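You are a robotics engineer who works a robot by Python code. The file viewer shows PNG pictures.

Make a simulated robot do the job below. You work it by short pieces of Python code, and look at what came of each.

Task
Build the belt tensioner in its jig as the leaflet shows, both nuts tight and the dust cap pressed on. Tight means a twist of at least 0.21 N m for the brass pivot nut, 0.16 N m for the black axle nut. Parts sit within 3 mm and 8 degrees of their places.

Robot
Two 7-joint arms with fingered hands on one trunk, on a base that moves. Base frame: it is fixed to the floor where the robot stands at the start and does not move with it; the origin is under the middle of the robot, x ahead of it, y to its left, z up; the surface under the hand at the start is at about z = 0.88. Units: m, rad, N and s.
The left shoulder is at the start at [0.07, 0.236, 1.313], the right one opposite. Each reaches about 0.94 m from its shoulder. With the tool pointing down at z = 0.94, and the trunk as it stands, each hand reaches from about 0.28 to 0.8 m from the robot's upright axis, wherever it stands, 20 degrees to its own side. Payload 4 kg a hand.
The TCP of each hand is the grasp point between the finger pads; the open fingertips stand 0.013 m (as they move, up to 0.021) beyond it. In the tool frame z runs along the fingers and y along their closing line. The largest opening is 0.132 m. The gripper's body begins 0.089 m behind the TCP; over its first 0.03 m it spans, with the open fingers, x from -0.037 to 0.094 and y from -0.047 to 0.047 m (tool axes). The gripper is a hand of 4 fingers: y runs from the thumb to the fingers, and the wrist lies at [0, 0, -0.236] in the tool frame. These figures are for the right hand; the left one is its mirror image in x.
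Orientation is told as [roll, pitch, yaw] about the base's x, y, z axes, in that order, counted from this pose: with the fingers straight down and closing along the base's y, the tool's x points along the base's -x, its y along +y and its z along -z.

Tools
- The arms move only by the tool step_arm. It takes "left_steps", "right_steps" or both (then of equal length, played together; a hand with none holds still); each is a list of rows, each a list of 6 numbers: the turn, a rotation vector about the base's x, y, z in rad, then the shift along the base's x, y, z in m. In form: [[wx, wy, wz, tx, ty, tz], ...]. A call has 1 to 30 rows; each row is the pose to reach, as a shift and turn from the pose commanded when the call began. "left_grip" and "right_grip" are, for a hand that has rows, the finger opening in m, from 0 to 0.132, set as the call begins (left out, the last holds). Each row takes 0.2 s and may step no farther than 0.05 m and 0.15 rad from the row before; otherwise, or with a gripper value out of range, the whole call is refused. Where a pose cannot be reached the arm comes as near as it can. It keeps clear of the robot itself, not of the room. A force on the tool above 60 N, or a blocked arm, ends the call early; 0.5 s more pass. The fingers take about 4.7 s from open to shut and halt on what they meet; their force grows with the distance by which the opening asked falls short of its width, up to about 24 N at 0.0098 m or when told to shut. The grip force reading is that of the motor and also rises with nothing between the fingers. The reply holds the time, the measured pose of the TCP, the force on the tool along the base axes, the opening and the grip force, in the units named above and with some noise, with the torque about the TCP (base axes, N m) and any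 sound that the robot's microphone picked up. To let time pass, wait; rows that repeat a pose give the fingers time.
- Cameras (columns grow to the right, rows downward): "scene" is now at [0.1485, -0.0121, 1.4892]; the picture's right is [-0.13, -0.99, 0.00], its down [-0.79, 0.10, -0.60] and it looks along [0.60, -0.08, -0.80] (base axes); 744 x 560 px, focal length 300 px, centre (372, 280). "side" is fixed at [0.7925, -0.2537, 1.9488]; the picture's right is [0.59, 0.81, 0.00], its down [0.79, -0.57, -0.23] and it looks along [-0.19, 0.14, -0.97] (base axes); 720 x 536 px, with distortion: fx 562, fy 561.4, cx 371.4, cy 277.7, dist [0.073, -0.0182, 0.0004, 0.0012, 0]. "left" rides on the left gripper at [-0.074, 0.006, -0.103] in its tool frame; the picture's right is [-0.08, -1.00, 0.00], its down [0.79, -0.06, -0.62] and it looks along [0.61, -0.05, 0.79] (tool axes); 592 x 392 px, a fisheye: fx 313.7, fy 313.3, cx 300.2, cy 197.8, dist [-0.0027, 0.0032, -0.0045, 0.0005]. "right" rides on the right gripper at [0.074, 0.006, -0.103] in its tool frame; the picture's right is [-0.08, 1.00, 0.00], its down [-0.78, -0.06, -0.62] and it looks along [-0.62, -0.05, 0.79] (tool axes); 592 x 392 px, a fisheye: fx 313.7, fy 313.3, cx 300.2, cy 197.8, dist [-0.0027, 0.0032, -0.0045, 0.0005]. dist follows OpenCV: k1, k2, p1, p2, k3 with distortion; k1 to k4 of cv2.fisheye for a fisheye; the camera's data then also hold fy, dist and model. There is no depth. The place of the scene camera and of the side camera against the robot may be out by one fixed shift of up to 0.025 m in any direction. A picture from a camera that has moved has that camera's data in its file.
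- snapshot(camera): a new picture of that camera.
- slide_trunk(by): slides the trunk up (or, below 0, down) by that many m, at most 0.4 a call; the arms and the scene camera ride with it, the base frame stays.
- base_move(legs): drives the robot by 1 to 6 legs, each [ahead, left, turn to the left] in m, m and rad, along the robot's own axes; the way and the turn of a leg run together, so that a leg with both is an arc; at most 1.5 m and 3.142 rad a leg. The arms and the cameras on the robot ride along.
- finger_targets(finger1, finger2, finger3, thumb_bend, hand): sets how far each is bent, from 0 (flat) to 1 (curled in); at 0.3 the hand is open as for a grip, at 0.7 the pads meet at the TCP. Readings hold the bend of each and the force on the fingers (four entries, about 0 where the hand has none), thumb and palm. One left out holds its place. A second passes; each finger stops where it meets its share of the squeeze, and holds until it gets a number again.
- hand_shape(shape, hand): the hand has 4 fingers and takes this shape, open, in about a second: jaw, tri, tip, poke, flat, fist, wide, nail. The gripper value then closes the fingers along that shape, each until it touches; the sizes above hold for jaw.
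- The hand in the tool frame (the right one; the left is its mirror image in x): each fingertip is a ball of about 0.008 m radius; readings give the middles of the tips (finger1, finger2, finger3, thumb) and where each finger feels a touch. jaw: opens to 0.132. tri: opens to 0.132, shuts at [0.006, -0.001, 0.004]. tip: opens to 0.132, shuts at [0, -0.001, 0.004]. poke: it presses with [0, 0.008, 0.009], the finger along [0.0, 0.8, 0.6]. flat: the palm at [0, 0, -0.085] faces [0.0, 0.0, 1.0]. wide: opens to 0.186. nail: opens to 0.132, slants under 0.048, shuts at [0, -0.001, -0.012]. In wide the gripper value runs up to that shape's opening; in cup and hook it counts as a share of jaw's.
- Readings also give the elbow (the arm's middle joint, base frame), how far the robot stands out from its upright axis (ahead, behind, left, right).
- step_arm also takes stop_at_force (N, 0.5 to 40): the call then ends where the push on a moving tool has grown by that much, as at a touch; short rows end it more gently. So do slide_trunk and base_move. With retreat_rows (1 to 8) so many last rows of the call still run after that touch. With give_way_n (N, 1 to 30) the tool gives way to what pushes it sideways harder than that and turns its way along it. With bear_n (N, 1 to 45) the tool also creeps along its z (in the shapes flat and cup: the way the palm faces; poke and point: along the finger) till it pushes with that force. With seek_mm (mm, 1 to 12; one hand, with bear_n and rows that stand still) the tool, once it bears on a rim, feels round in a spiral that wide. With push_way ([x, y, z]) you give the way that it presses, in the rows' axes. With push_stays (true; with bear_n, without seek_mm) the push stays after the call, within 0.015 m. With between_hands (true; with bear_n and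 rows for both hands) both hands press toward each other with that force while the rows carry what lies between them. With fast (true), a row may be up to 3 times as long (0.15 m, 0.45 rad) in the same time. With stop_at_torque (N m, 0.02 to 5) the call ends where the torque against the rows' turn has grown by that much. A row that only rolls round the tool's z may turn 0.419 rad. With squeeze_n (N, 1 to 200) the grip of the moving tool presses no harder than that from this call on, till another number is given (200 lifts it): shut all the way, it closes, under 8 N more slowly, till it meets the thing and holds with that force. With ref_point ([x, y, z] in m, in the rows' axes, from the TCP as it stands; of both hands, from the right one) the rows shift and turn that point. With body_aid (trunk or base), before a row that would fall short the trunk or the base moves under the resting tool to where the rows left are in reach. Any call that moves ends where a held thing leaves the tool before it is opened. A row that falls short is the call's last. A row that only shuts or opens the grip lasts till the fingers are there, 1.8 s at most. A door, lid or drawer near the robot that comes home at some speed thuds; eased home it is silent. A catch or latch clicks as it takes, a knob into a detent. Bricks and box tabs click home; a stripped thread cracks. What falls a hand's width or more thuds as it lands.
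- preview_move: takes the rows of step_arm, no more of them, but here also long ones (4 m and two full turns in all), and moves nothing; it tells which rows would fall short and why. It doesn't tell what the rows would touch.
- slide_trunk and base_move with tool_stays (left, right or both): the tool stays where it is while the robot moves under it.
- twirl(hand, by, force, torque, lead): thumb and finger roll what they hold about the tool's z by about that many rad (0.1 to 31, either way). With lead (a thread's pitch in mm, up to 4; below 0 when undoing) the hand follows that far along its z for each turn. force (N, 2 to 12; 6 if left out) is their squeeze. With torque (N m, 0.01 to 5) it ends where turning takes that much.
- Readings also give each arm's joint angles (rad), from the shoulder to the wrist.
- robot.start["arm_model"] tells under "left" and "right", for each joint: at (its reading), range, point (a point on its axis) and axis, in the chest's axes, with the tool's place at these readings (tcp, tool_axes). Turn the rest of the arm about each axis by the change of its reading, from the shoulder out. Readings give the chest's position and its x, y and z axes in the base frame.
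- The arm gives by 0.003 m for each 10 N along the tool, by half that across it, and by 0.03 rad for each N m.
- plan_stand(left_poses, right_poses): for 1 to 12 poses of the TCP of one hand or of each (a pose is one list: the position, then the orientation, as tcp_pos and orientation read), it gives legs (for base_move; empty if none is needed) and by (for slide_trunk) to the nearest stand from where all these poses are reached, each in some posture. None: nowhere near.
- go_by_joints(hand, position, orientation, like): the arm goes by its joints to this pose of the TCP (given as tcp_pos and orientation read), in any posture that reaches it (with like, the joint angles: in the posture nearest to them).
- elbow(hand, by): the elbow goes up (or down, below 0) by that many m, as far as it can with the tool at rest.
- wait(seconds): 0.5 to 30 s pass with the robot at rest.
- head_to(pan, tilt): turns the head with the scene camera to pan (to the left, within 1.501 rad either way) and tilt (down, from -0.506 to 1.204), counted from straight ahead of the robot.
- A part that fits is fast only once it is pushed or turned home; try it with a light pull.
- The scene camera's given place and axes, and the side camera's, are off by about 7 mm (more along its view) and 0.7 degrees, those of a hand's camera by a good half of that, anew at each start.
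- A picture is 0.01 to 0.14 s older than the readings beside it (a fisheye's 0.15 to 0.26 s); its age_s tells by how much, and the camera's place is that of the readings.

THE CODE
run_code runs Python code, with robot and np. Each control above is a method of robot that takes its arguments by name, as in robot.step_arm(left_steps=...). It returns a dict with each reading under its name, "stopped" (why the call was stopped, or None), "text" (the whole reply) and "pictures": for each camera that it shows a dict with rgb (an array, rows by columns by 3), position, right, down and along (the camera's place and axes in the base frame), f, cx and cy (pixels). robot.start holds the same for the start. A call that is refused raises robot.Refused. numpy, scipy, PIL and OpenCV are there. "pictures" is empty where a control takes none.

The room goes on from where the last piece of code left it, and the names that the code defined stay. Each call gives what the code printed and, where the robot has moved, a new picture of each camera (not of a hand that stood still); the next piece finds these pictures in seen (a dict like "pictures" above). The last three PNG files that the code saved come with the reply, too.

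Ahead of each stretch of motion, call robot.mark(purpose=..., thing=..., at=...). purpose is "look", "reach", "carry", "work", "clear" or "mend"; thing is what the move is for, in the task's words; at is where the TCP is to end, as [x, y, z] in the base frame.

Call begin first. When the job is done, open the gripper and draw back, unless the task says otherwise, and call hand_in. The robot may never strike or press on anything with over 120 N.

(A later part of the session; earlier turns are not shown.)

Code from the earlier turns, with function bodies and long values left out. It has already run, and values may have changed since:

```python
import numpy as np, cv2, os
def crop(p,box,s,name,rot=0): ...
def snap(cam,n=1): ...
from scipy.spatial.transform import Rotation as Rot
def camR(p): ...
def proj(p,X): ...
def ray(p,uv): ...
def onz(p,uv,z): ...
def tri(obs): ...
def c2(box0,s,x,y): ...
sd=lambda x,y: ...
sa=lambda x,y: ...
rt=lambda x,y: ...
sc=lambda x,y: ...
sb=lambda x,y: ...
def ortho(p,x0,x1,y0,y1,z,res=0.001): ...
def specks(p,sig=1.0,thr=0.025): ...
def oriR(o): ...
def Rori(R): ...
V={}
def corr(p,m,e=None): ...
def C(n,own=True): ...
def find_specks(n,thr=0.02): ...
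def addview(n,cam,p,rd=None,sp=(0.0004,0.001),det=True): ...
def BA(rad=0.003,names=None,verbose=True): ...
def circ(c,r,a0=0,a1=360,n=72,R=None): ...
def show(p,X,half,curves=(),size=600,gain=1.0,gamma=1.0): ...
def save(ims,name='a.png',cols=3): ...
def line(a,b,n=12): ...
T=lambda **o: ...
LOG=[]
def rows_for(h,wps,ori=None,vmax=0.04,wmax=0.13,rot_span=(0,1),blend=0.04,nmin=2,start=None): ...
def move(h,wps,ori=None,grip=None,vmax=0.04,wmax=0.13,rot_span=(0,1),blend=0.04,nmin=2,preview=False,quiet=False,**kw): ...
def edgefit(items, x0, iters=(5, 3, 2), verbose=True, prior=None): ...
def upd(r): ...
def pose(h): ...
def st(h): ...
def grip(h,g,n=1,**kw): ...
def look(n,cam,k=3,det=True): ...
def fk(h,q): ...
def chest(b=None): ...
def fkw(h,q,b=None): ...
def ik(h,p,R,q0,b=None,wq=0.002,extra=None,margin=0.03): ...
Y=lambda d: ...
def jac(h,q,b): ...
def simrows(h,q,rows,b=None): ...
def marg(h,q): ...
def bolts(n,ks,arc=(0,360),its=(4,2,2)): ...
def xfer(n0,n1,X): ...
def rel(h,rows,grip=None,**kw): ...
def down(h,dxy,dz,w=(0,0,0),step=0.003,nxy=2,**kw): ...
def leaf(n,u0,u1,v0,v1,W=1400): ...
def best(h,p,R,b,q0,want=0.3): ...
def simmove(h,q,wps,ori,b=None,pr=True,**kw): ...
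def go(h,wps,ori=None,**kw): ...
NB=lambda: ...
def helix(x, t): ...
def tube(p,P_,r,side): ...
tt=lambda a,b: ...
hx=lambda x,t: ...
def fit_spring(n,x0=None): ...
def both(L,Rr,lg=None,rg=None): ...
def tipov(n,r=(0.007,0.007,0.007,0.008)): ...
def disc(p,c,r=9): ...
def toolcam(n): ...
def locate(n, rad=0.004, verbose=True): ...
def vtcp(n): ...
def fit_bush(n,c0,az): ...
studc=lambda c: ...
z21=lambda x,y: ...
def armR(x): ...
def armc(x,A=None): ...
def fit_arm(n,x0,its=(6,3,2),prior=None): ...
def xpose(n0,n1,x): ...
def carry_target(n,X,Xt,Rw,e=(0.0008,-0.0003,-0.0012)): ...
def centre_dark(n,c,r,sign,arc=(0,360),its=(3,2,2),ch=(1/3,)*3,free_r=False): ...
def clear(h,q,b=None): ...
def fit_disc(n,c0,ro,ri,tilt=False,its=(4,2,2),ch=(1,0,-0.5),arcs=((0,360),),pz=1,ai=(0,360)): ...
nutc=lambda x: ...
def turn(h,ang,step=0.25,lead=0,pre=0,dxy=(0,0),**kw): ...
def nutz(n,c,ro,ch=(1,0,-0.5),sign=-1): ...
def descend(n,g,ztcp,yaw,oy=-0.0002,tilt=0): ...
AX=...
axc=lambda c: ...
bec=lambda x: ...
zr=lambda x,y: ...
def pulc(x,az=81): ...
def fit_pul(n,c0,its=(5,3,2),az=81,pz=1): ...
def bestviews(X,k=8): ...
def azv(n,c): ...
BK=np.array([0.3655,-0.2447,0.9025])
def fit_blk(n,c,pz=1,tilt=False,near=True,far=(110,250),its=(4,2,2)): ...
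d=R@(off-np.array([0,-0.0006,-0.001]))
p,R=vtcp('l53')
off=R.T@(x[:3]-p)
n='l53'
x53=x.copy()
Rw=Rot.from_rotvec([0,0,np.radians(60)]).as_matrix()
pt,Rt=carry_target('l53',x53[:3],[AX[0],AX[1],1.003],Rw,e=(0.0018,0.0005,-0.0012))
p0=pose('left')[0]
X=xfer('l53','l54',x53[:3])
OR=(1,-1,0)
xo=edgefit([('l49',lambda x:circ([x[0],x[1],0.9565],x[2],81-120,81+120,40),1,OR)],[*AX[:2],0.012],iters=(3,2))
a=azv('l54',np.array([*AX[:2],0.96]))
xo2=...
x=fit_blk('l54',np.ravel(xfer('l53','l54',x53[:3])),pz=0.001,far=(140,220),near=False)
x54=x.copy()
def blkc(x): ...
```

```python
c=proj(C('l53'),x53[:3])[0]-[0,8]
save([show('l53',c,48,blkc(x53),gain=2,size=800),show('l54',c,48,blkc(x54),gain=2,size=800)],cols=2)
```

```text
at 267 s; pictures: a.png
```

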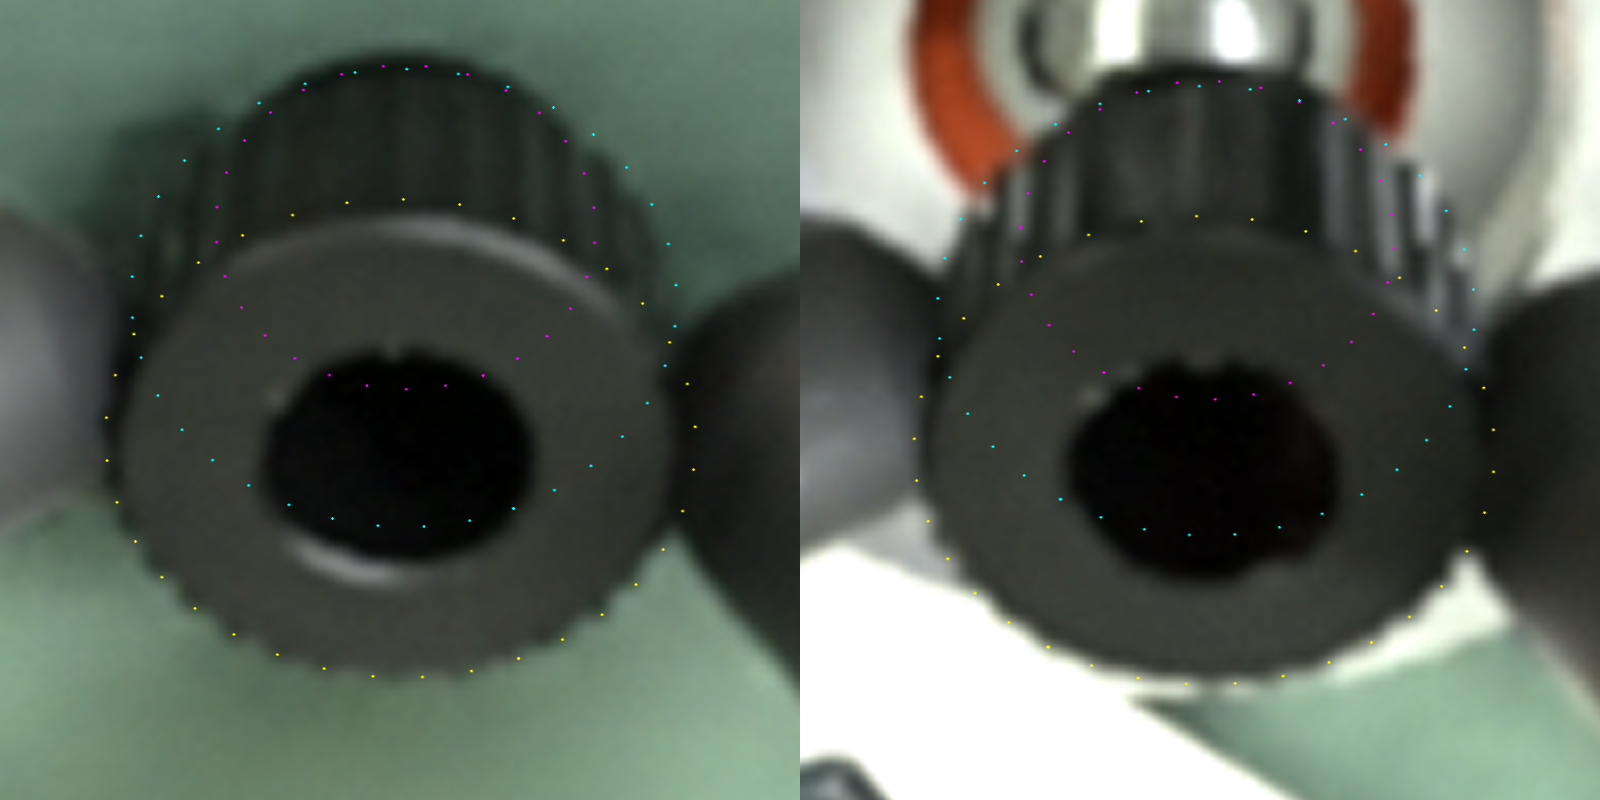

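```python
AX2=np.array([0.5133,-0.2575])
down('left',AX2-x54[:2],-0.008,step=0.003)
def meas(k,prev,xprev):
    n=f'l{k}'; m=f'r{k}'
    look(n,'left'); locate(n,verbose=False); 
    try: bolts(n,['bNR','bNL'])
    except Exception as e: print(e)
    locate(n)
    a=azv(n,np.array([*AX[:2],0.96]))
    xo2=edgefit([(n,lambda x:circ([x[0],x[1],0.9565],xo[2],a-70,a+70,40),1,OR)],[*AX[:2]],iters=(3,2))
    x=fit_blk(n,np.ravel(xfer(prev,n,xprev[:3])),pz=0.0003,far=None,near=False)
    print('tcp',vtcp(n)[0])
    look(m,'right',det=False); V[m]['p']={**V['r54']['p'],'rgb':V[m]['p']['rgb']}; V[m]['e']=V['r54']['e'].copy()
    save([show(n,[*AX[:2],0.985],0.03,blkc(x)+[circ([*xo2[:2],0.9565],xo[2])],gain=2,size=800),show(m,[*AX[:2],0.98],0.028,blkc(x)+[circ([*AX2[:2],0.9712],0.006,n=20)],gain=1.5,gamma=0.7,size=800)],cols=2)
    return x,xo2
x55,o55=meas(55,'l54',x54)
```

```text
time_s: 267.8 | tcp_pos: [0.5154, -0.2581, 0.9934] | orientation: [-0.003, 0.006, -2.612] | contact_force: [-0.4, 0.5, -1.8] | wrist_torque: [0.0, 0.01, 0.0] | finger_gap: 0.0247 | gripper_force: 11.9 | shape: tip | bend: [0.26, 0.63, 0.27, 0.63] | finger forces: [0.0, 9.9, 0.1, 0.0, 9.9, 0.0] | fingertips: [[-0.0233, 0.078, 0.0026], [-0.0013, 0.0194, 0.0051], [0.0231, 0.0767, 0.0043], [-0.0011, -0.0211, 0.0029]] | touch: [-, [0.0014, 0.0141, 0.0039], -, [-0.0012, -0.0135, 0.0033]] | joint angles: [1.522, -0.072, -1.932, 1.679, -1.225, -0.093, 2.278] | elbow: [0.5385, 0.0011, 1.4078] | left joints allow a turn about the tool's z of: [3.665, -0.698] | stopped: None | camtcp None
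l55 camtcp [ 0.5141 -0.2599  0.9931] read [0.5154, -0.2581, 0.9934]
l55 bNR [ 0.  -0.5]
l55 bNL [ 0.1 -0.7]
l55 located on 18 e [ 0.3  2.3 -0.4 -0.8  0.8 -0.5]
fit [0.51346, -0.2574] n 40 med 0.09
fit [0.51363, -0.25903, 0.99794, 0.0, 0.0] n 41 med 0.2
tcp [ 0.5143 -0.2577  0.9926]
r55 camtcp [ 0.4233 -0.4774  0.9777] read [0.4226, -0.4775, 0.9796]
at 268 s; pictures: scene, left, side, a.png
```

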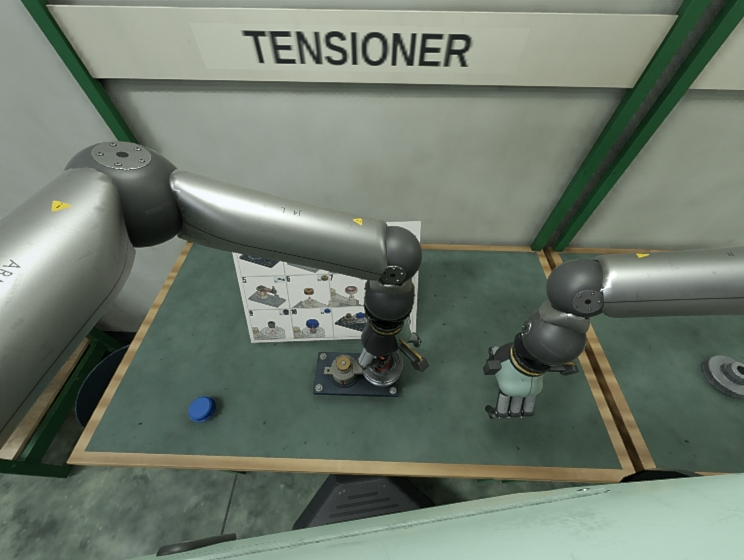

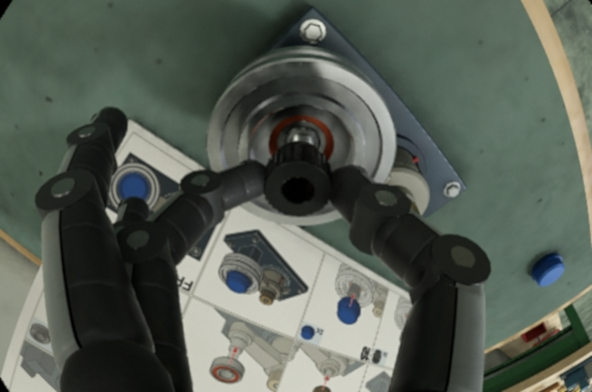

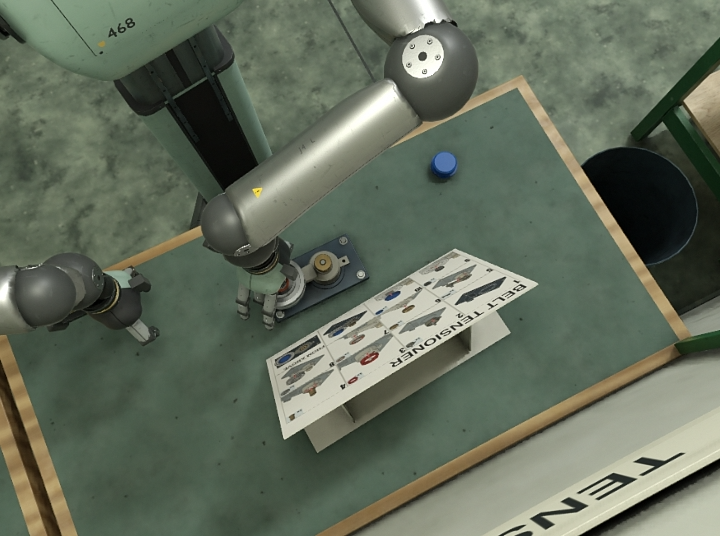

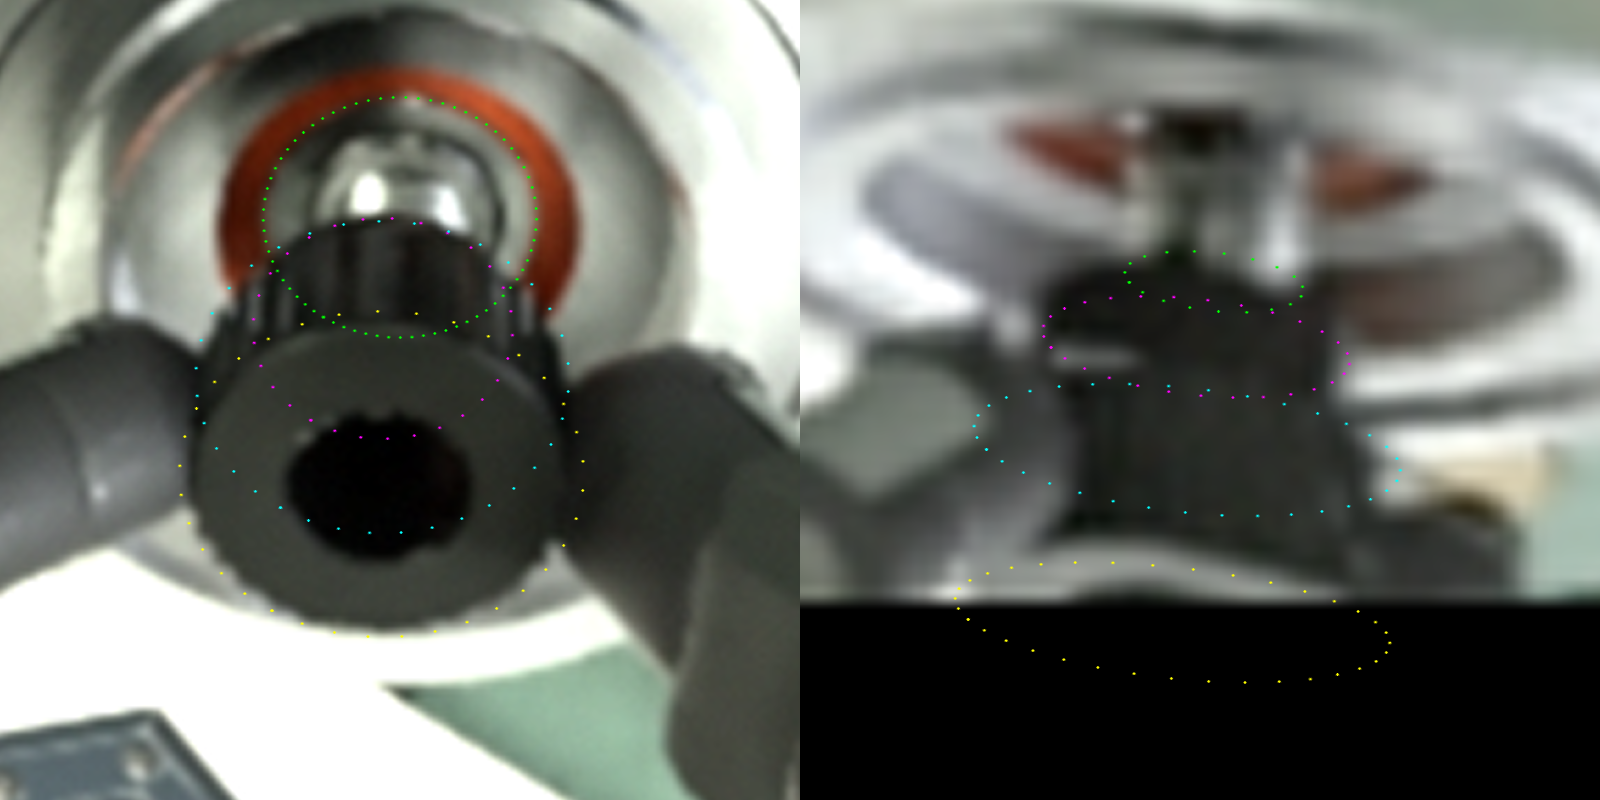

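```python
X=np.ravel(xfer('l54','l55',x54[:3])); print(X)
ray=(X-C('l55')['position']); ray/=-ray[2]
ims=[show('r55',[*AX[:2],0.98],0.022,blkc(X+ray*s)+[circ([*AX2[:2],0.966],0.006,n=20)],gain=2,gamma=0.7,size=600) for s in (-0.001,0,0.001)]
X4=x54[:3]; ray4=(X4-C('l54')['position']); ray4/=-ray4[2]
ims+=[show('r54',[*AX[:2],0.98],0.022,blkc(X4+ray4*s)+[circ([*AX2[:2],0.966],0.006,n=20)],gain=2,gamma=0.7,size=600) for s in (-0.001,0,0.001)]
print(ray); save(ims)
```

```text
[ 0.5159 -0.2577  0.9941]
[ 0.614   0.4213 -1.    ]
at 268 s; pictures: a.png
```

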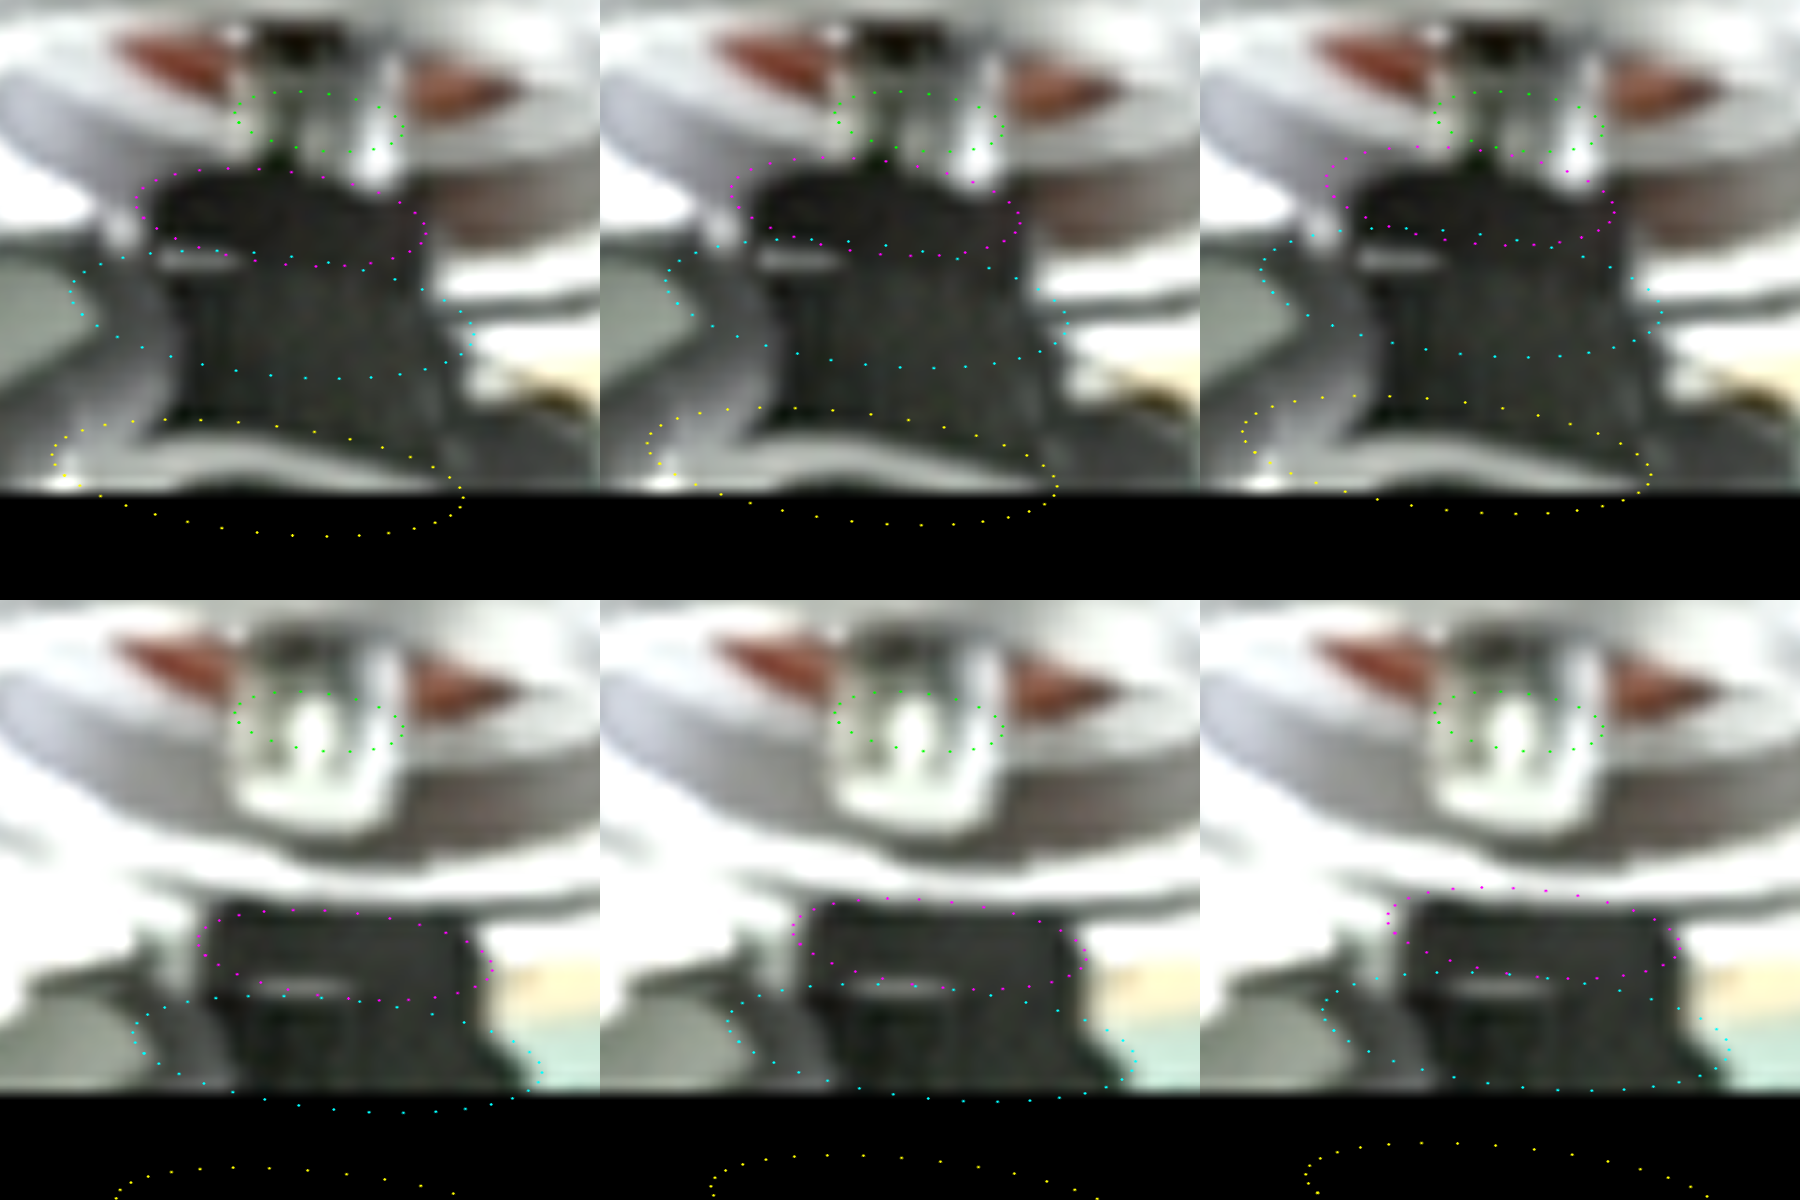

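```python
d=[-0.0016,0.0007]
zs=[0,-0.0005,-0.0015,-0.003,-0.0045,-0.006,-0.0075,-0.009,-0.0105]
rel('left',[[*d,z] for z in zs],stop_at_force=3.5)
XN=X-0.0012*ray   # nut top in l55
def meas(k,ref='l55'):
    n=f'l{k}'; m=f'r{k}'
    look(n,'left'); locate(n,verbose=False); locate(n)
    x=np.ravel(xfer(ref,n,XN)); print('tcp',vtcp(n)[0],'nut',x)
    look(m,'right',det=False); V[m]['p']={**V['r54']['p'],'rgb':V[m]['p']['rgb']}; V[m]['e']=V['r54']['e'].copy()
    save([show(n,[*AX[:2],0.985],0.04,blkc(x)+[circ([*AX2,0.969],0.0245)],gain=2,size=800),show(m,[*AX[:2],0.975],0.04,blkc(x)+[circ([*AX2[:2],0.966],0.006,n=20)],gain=1.5,gamma=0.7,size=800)],cols=2)
    return x
x56=meas(56)
```

```text
time_s: 269.9 | tcp_pos: [0.5118, -0.2589, 0.9827] | orientation: [-0.003, 0.006, -2.612] | contact_force: [0.2, 0.5, 1.5] | wrist_torque: [-0.01, -0.02, -0.05] | finger_gap: 0.0249 | gripper_force: 12.0 | shape: tip | bend: [0.26, 0.64, 0.27, 0.63] | finger forces: [0.0, 10.4, 0.0, 0.0, 10.8, 0.0] | fingertips: [[-0.0233, 0.078, 0.0026], [-0.0004, 0.0189, 0.0039], [0.0231, 0.0767, 0.0043], [-0.0011, -0.0211, 0.0029]] | touch: [-, [0.001, 0.0141, 0.0043], -, [-0.0005, -0.0139, 0.0037]] | joint angles: [1.515, -0.077, -1.955, 1.674, -1.203, -0.099, 2.278] | elbow: [0.5348, 0.0024, 1.4047] | left joints allow a turn about the tool's z of: [3.491, -0.698] | stopped: None | camtcp None
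l56 camtcp [ 0.5121 -0.2585  0.9837] read [0.5118, -0.2589, 0.9827]
Traceback (most recent call last):
  File "code95", line 12, in <module>
    x56=meas(56)
  File "code95", line 7, in meas
    look(n,'left'); locate(n,verbose=False); locate(n)
                    ~~~~~~^^^^^^^^^^^^^^^^^
  File "code42", line 12, in locate
    X=np.atleast_2d(onz(C(n),s[:,:2],G['zt'])); d,i=Tm.query(X[:,:2]); ok=d<rd_
                    ~~~^^^^^^^^^^^^^^^^^^^^^^
  File "code4", line 38, in onz
    d=ray(p,uv); t=(z-p['position'][2])/d[:,2]
TypeError: 'numpy.ndarray' object is not callable
at 270 s; pictures: scene, left, side
```

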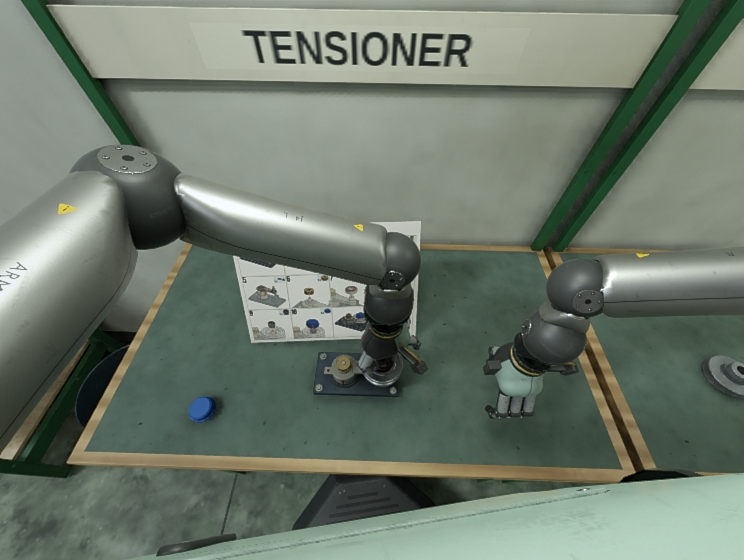

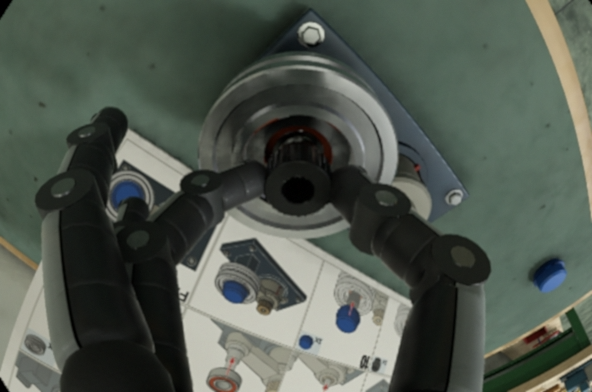

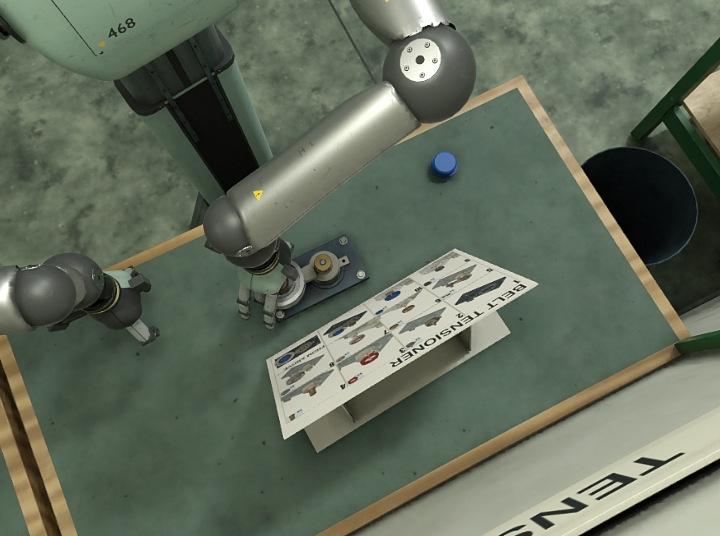

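```python
import linecache,ast
def restore(name):
    last=None
    for i in range(1,120):
        src=''.join(linecache.getlines(f'code{i}'))
        if not src: continue
        try: t=ast.parse(src)
        except Exception: continue
        for nd in t.body:
            if isinstance(nd,ast.FunctionDef) and nd.name==name: last=ast.get_source_segment(src,nd)
    print(last); exec(last,globals())
restore('ray')
x56=meas(56)
```

```text
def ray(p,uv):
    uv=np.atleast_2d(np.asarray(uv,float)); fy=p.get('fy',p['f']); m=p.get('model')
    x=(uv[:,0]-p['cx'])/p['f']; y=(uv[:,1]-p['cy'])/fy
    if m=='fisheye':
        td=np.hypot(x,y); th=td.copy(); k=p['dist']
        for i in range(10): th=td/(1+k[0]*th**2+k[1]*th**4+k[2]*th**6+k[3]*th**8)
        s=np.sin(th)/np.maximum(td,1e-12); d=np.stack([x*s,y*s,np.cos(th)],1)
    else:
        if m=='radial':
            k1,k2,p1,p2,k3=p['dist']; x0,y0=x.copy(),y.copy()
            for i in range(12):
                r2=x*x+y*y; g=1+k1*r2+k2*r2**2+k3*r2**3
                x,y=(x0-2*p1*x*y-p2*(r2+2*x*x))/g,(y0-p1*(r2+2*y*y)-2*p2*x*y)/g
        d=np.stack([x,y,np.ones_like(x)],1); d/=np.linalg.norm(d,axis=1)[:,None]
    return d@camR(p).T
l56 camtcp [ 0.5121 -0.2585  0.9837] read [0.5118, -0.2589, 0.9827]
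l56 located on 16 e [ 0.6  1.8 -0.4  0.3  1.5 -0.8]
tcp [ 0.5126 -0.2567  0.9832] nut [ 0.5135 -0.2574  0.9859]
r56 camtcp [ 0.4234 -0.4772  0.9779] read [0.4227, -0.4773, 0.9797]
at 270 s; pictures: a.png
```

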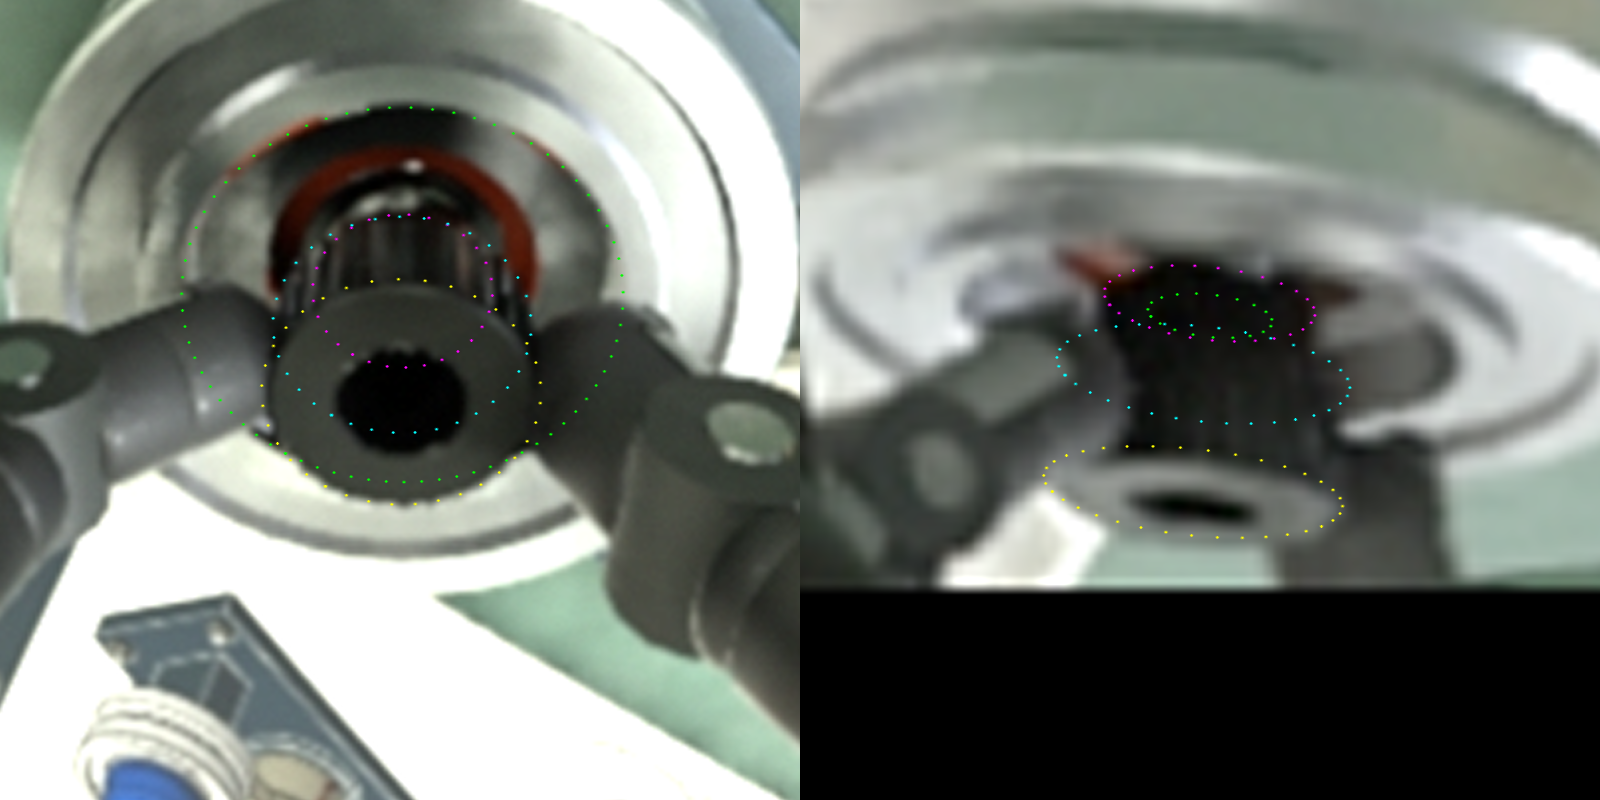

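```python
robot.mark(purpose='work',thing='black axle nut',at=[AX2[0],AX2[1],0.981])
turn('left',-np.radians(265),step=0.25,pre=1,bear_n=2.5,stop_at_torque=0.15)
x57=meas(57)
```

```text
time_s: 274.3 | tcp_pos: [0.5132, -0.2573, 0.9814] | orientation: [0.006, 0.002, -0.954] | contact_force: [-0.2, 0.4, -0.6] | wrist_torque: [0.03, -0.02, 0.01] | finger_gap: 0.0249 | gripper_force: 12.2 | shape: tip | bend: [0.26, 0.64, 0.27, 0.63] | finger forces: [0.1, 10.4, 0.0, 0.0, 10.9, 0.0] | fingertips: [[-0.0233, 0.078, 0.0026], [-0.0004, 0.0189, 0.0039], [0.0231, 0.0767, 0.0043], [-0.0011, -0.0211, 0.0029]] | touch: [-, [0.001, 0.0142, 0.0045], -, [-0.0004, -0.014, 0.0032]] | joint angles: [1.962, -0.393, -2.452, 1.761, -0.511, 0.192, -2.007] | elbow: [0.4945, -0.0936, 1.5293] | left joints allow a turn about the tool's z of: [0.0, -5.411] | stopped: None | camtcp None
l57 camtcp [ 0.5124 -0.2597  0.9821] read [0.5132, -0.2573, 0.9814]
l57 located on 0 e [0. 0. 0. 0. 0. 0.]
tcp [ 0.5124 -0.2597  0.9821] nut [ 0.5131 -0.2581  0.9851]
r57 camtcp [ 0.4235 -0.4771  0.9779] read [0.4228, -0.4772, 0.9797]
at 274 s; pictures: scene, left, side, a.png
```

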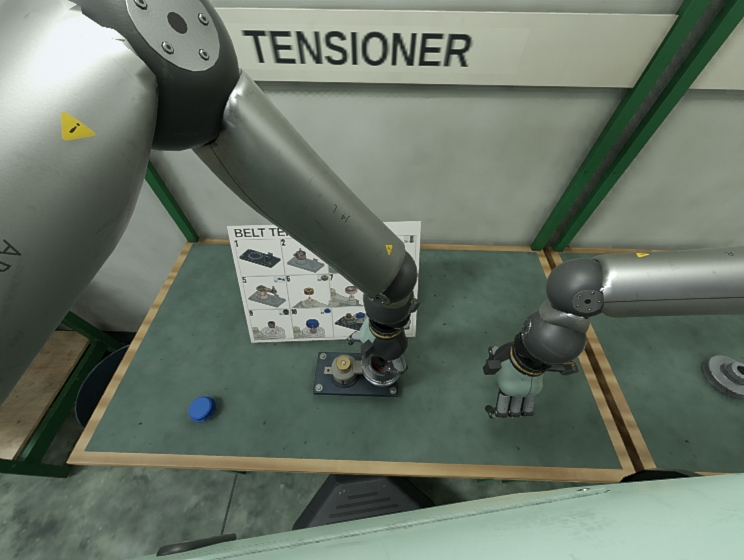

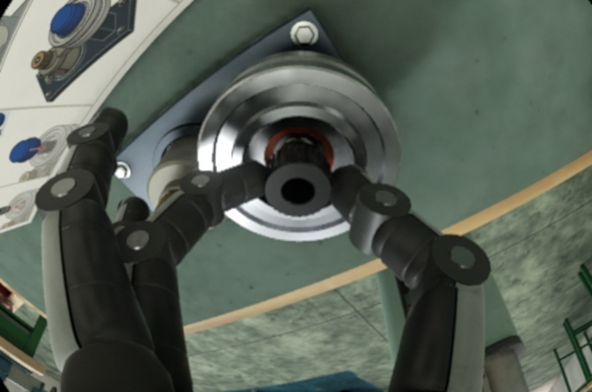

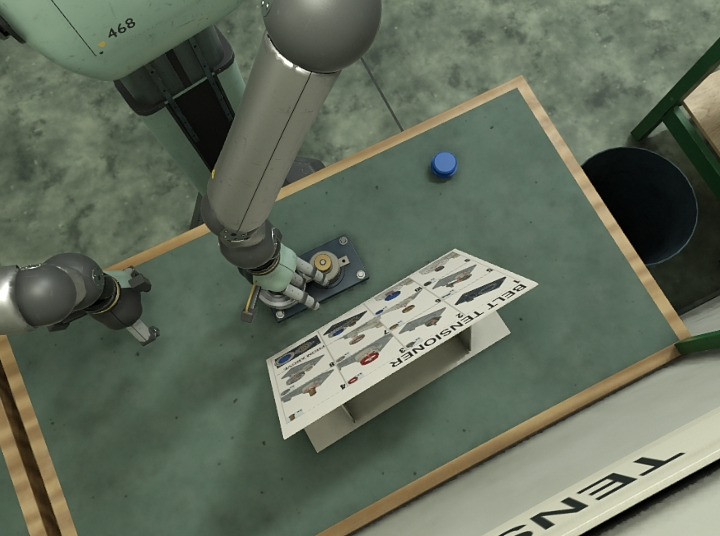

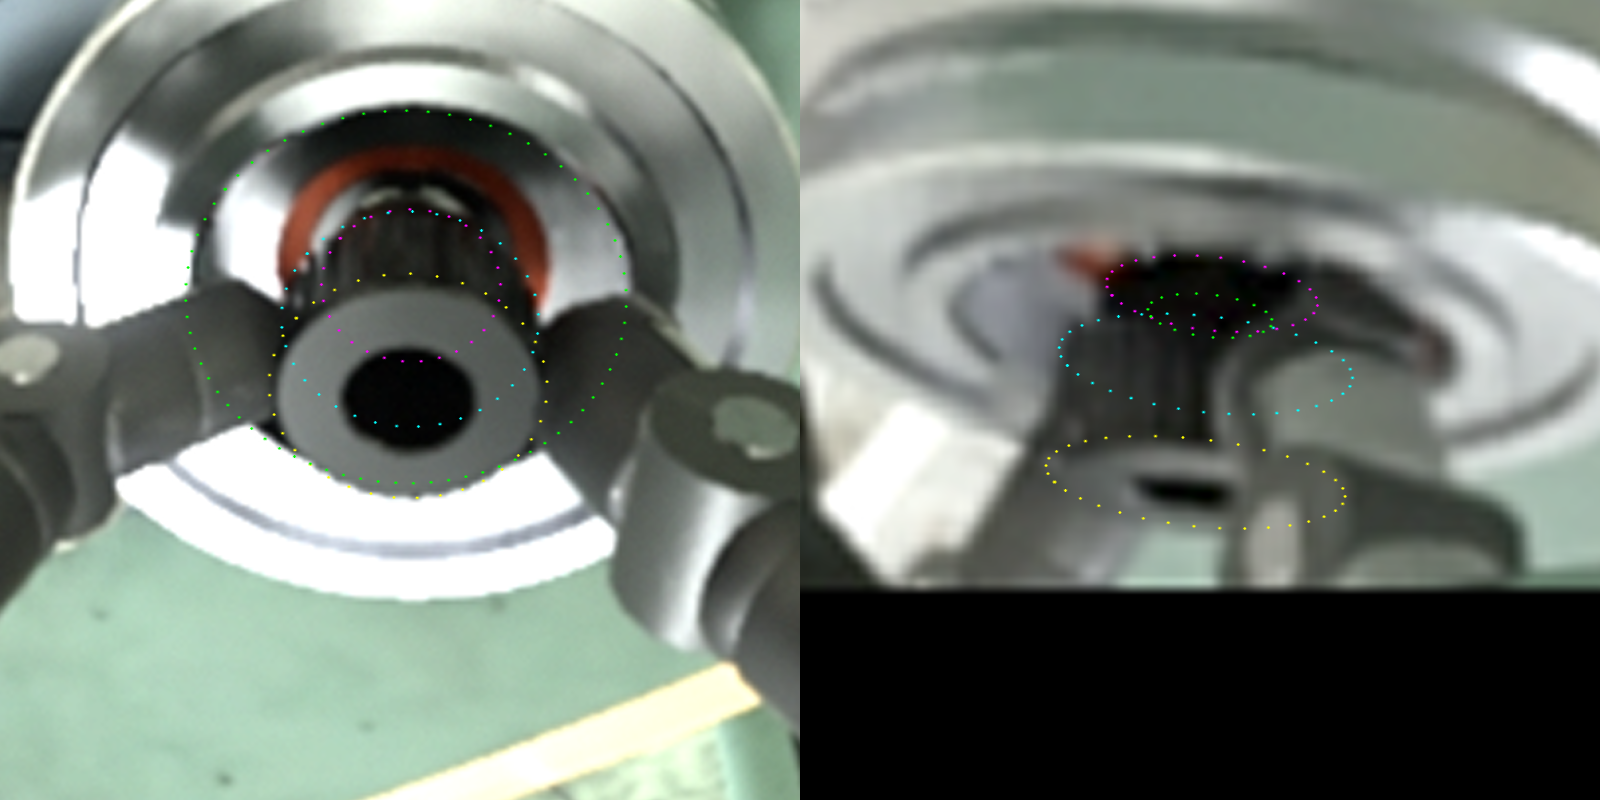

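```python
def prof(ang,step,ramp=2):
    for n in range(2,60):
        k=np.arange(n)+0.5; v=np.minimum(1,np.minimum(k,n-k)/ramp); u=np.cumsum(v)/v.sum()
        if abs(ang)*v.max()/v.sum()<=step: return u
def back(deg,up,dn,g=0.034,dxy=(0,0)):
    u=prof(np.radians(deg),0.40); n=len(u); rows=np.zeros((n+1,6)); rows[1:,2]=u*np.radians(deg)
    rows[1:,5]=up; rows[-1,5]=up-dn; rows[-1,3:5]=dxy
    pr=robot.preview_move(left_steps=rows.round(5).tolist()); assert 'every row' in pr['text'],pr['text']
    return rel('left',rows,grip=g)
def fwd(deg,lead,step=0.28,sq=12,tq=0.1,**kw):
    u=prof(np.radians(deg),step); n=len(u); rows=np.zeros((n+2,6)); rows[2:,2]=-u*np.radians(deg); rows[2:,5]=-u*deg/360*lead
    pr=robot.preview_move(left_steps=rows.round(5).tolist()); assert 'every row' in pr['text'],pr['text']
    return rel('left',rows,grip=0.0,squeeze_n=sq,stop_at_torque=tq,**kw)
def rview(m):
    look(m,'right',det=False); V[m]['p']={**V['r54']['p'],'rgb':V[m]['p']['rgb']}; V[m]['e']=V['r54']['e'].copy()
def holez(m,z0):
    return edgefit([(m,lambda x:circ([x[0],AX2[1],x[1]-0.0005],0.006,0,360,40),1)],[AX2[0],z0],iters=(2,1.5,1.5))
holez('r56',0.9859); holez('r57',0.9845)
back(260,0.002,0.001)
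rview('r58'); h=holez('r58',0.9845); look('l58','left'); locate('l58'); print(vtcp('l58')[0]); x=fit_blk('l58',[*AX2,h[1]],pz=1e-5,far=None,near=False); p,R=vtcp('l58'); print('nut in tool',R.T@(x[:3]-p))
save([show('l58',[*AX[:2],0.985],0.04,blkc(x)+[circ([*AX2,0.969],0.0245)],gain=2,size=800),show('r58',[*AX[:2],0.975],0.04,blkc(x),gain=1.5,gamma=0.7,size=800)],cols=2)
```

```text
fit [0.51337, 0.98698] n 40 med 0.11
fit [0.51266, 0.98561] n 36 med 0.12
time_s: 278.6 | tcp_pos: [0.5122, -0.2586, 0.9826] | orientation: [-0.005, 0.005, -2.694] | contact_force: [0.0, -0.6, -0.2] | wrist_torque: [0.0, 0.03, 0.03] | finger_gap: 0.0336 | gripper_force: 0.0 | shape: tip | bend: [0.01, 0.6, 0.02, 0.6] | finger forces: [0.0, 0.0, 0.1, 0.0, 0.0, 0.1] | fingertips: [[-0.023, 0.102, -0.0121], [0.0, 0.0248, 0.0057], [0.0229, 0.101, -0.0103], [0.0003, -0.0261, 0.0044]] | joint angles: [1.468, -0.059, -1.901, 1.665, -1.264, -0.136, 2.169] | elbow: [0.5382, 0.0078, 1.3895] | left joints allow a turn about the tool's z of: [4.014, -0.873] | stopped: None | camtcp None
r58 camtcp [ 0.4232 -0.4775  0.9778] read [0.4226, -0.4776, 0.9797]
fit [0.51325, 0.98577] n 40 med 0.09
l58 camtcp [ 0.5121 -0.2579  0.9833] read [0.5122, -0.2586, 0.9826]
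l58 located on 13 e [ -0.2   2.8  -1.7  -0.5  -0.1 -13.1]
[ 0.5123 -0.256   0.9816]
fit [0.51276, -0.25716, 0.98577, -0.0, 0.0] n 41 med 0.31
nut in tool [-0.0001  0.0012 -0.0042]
at 279 s; pictures: scene, left, side, a.png
```

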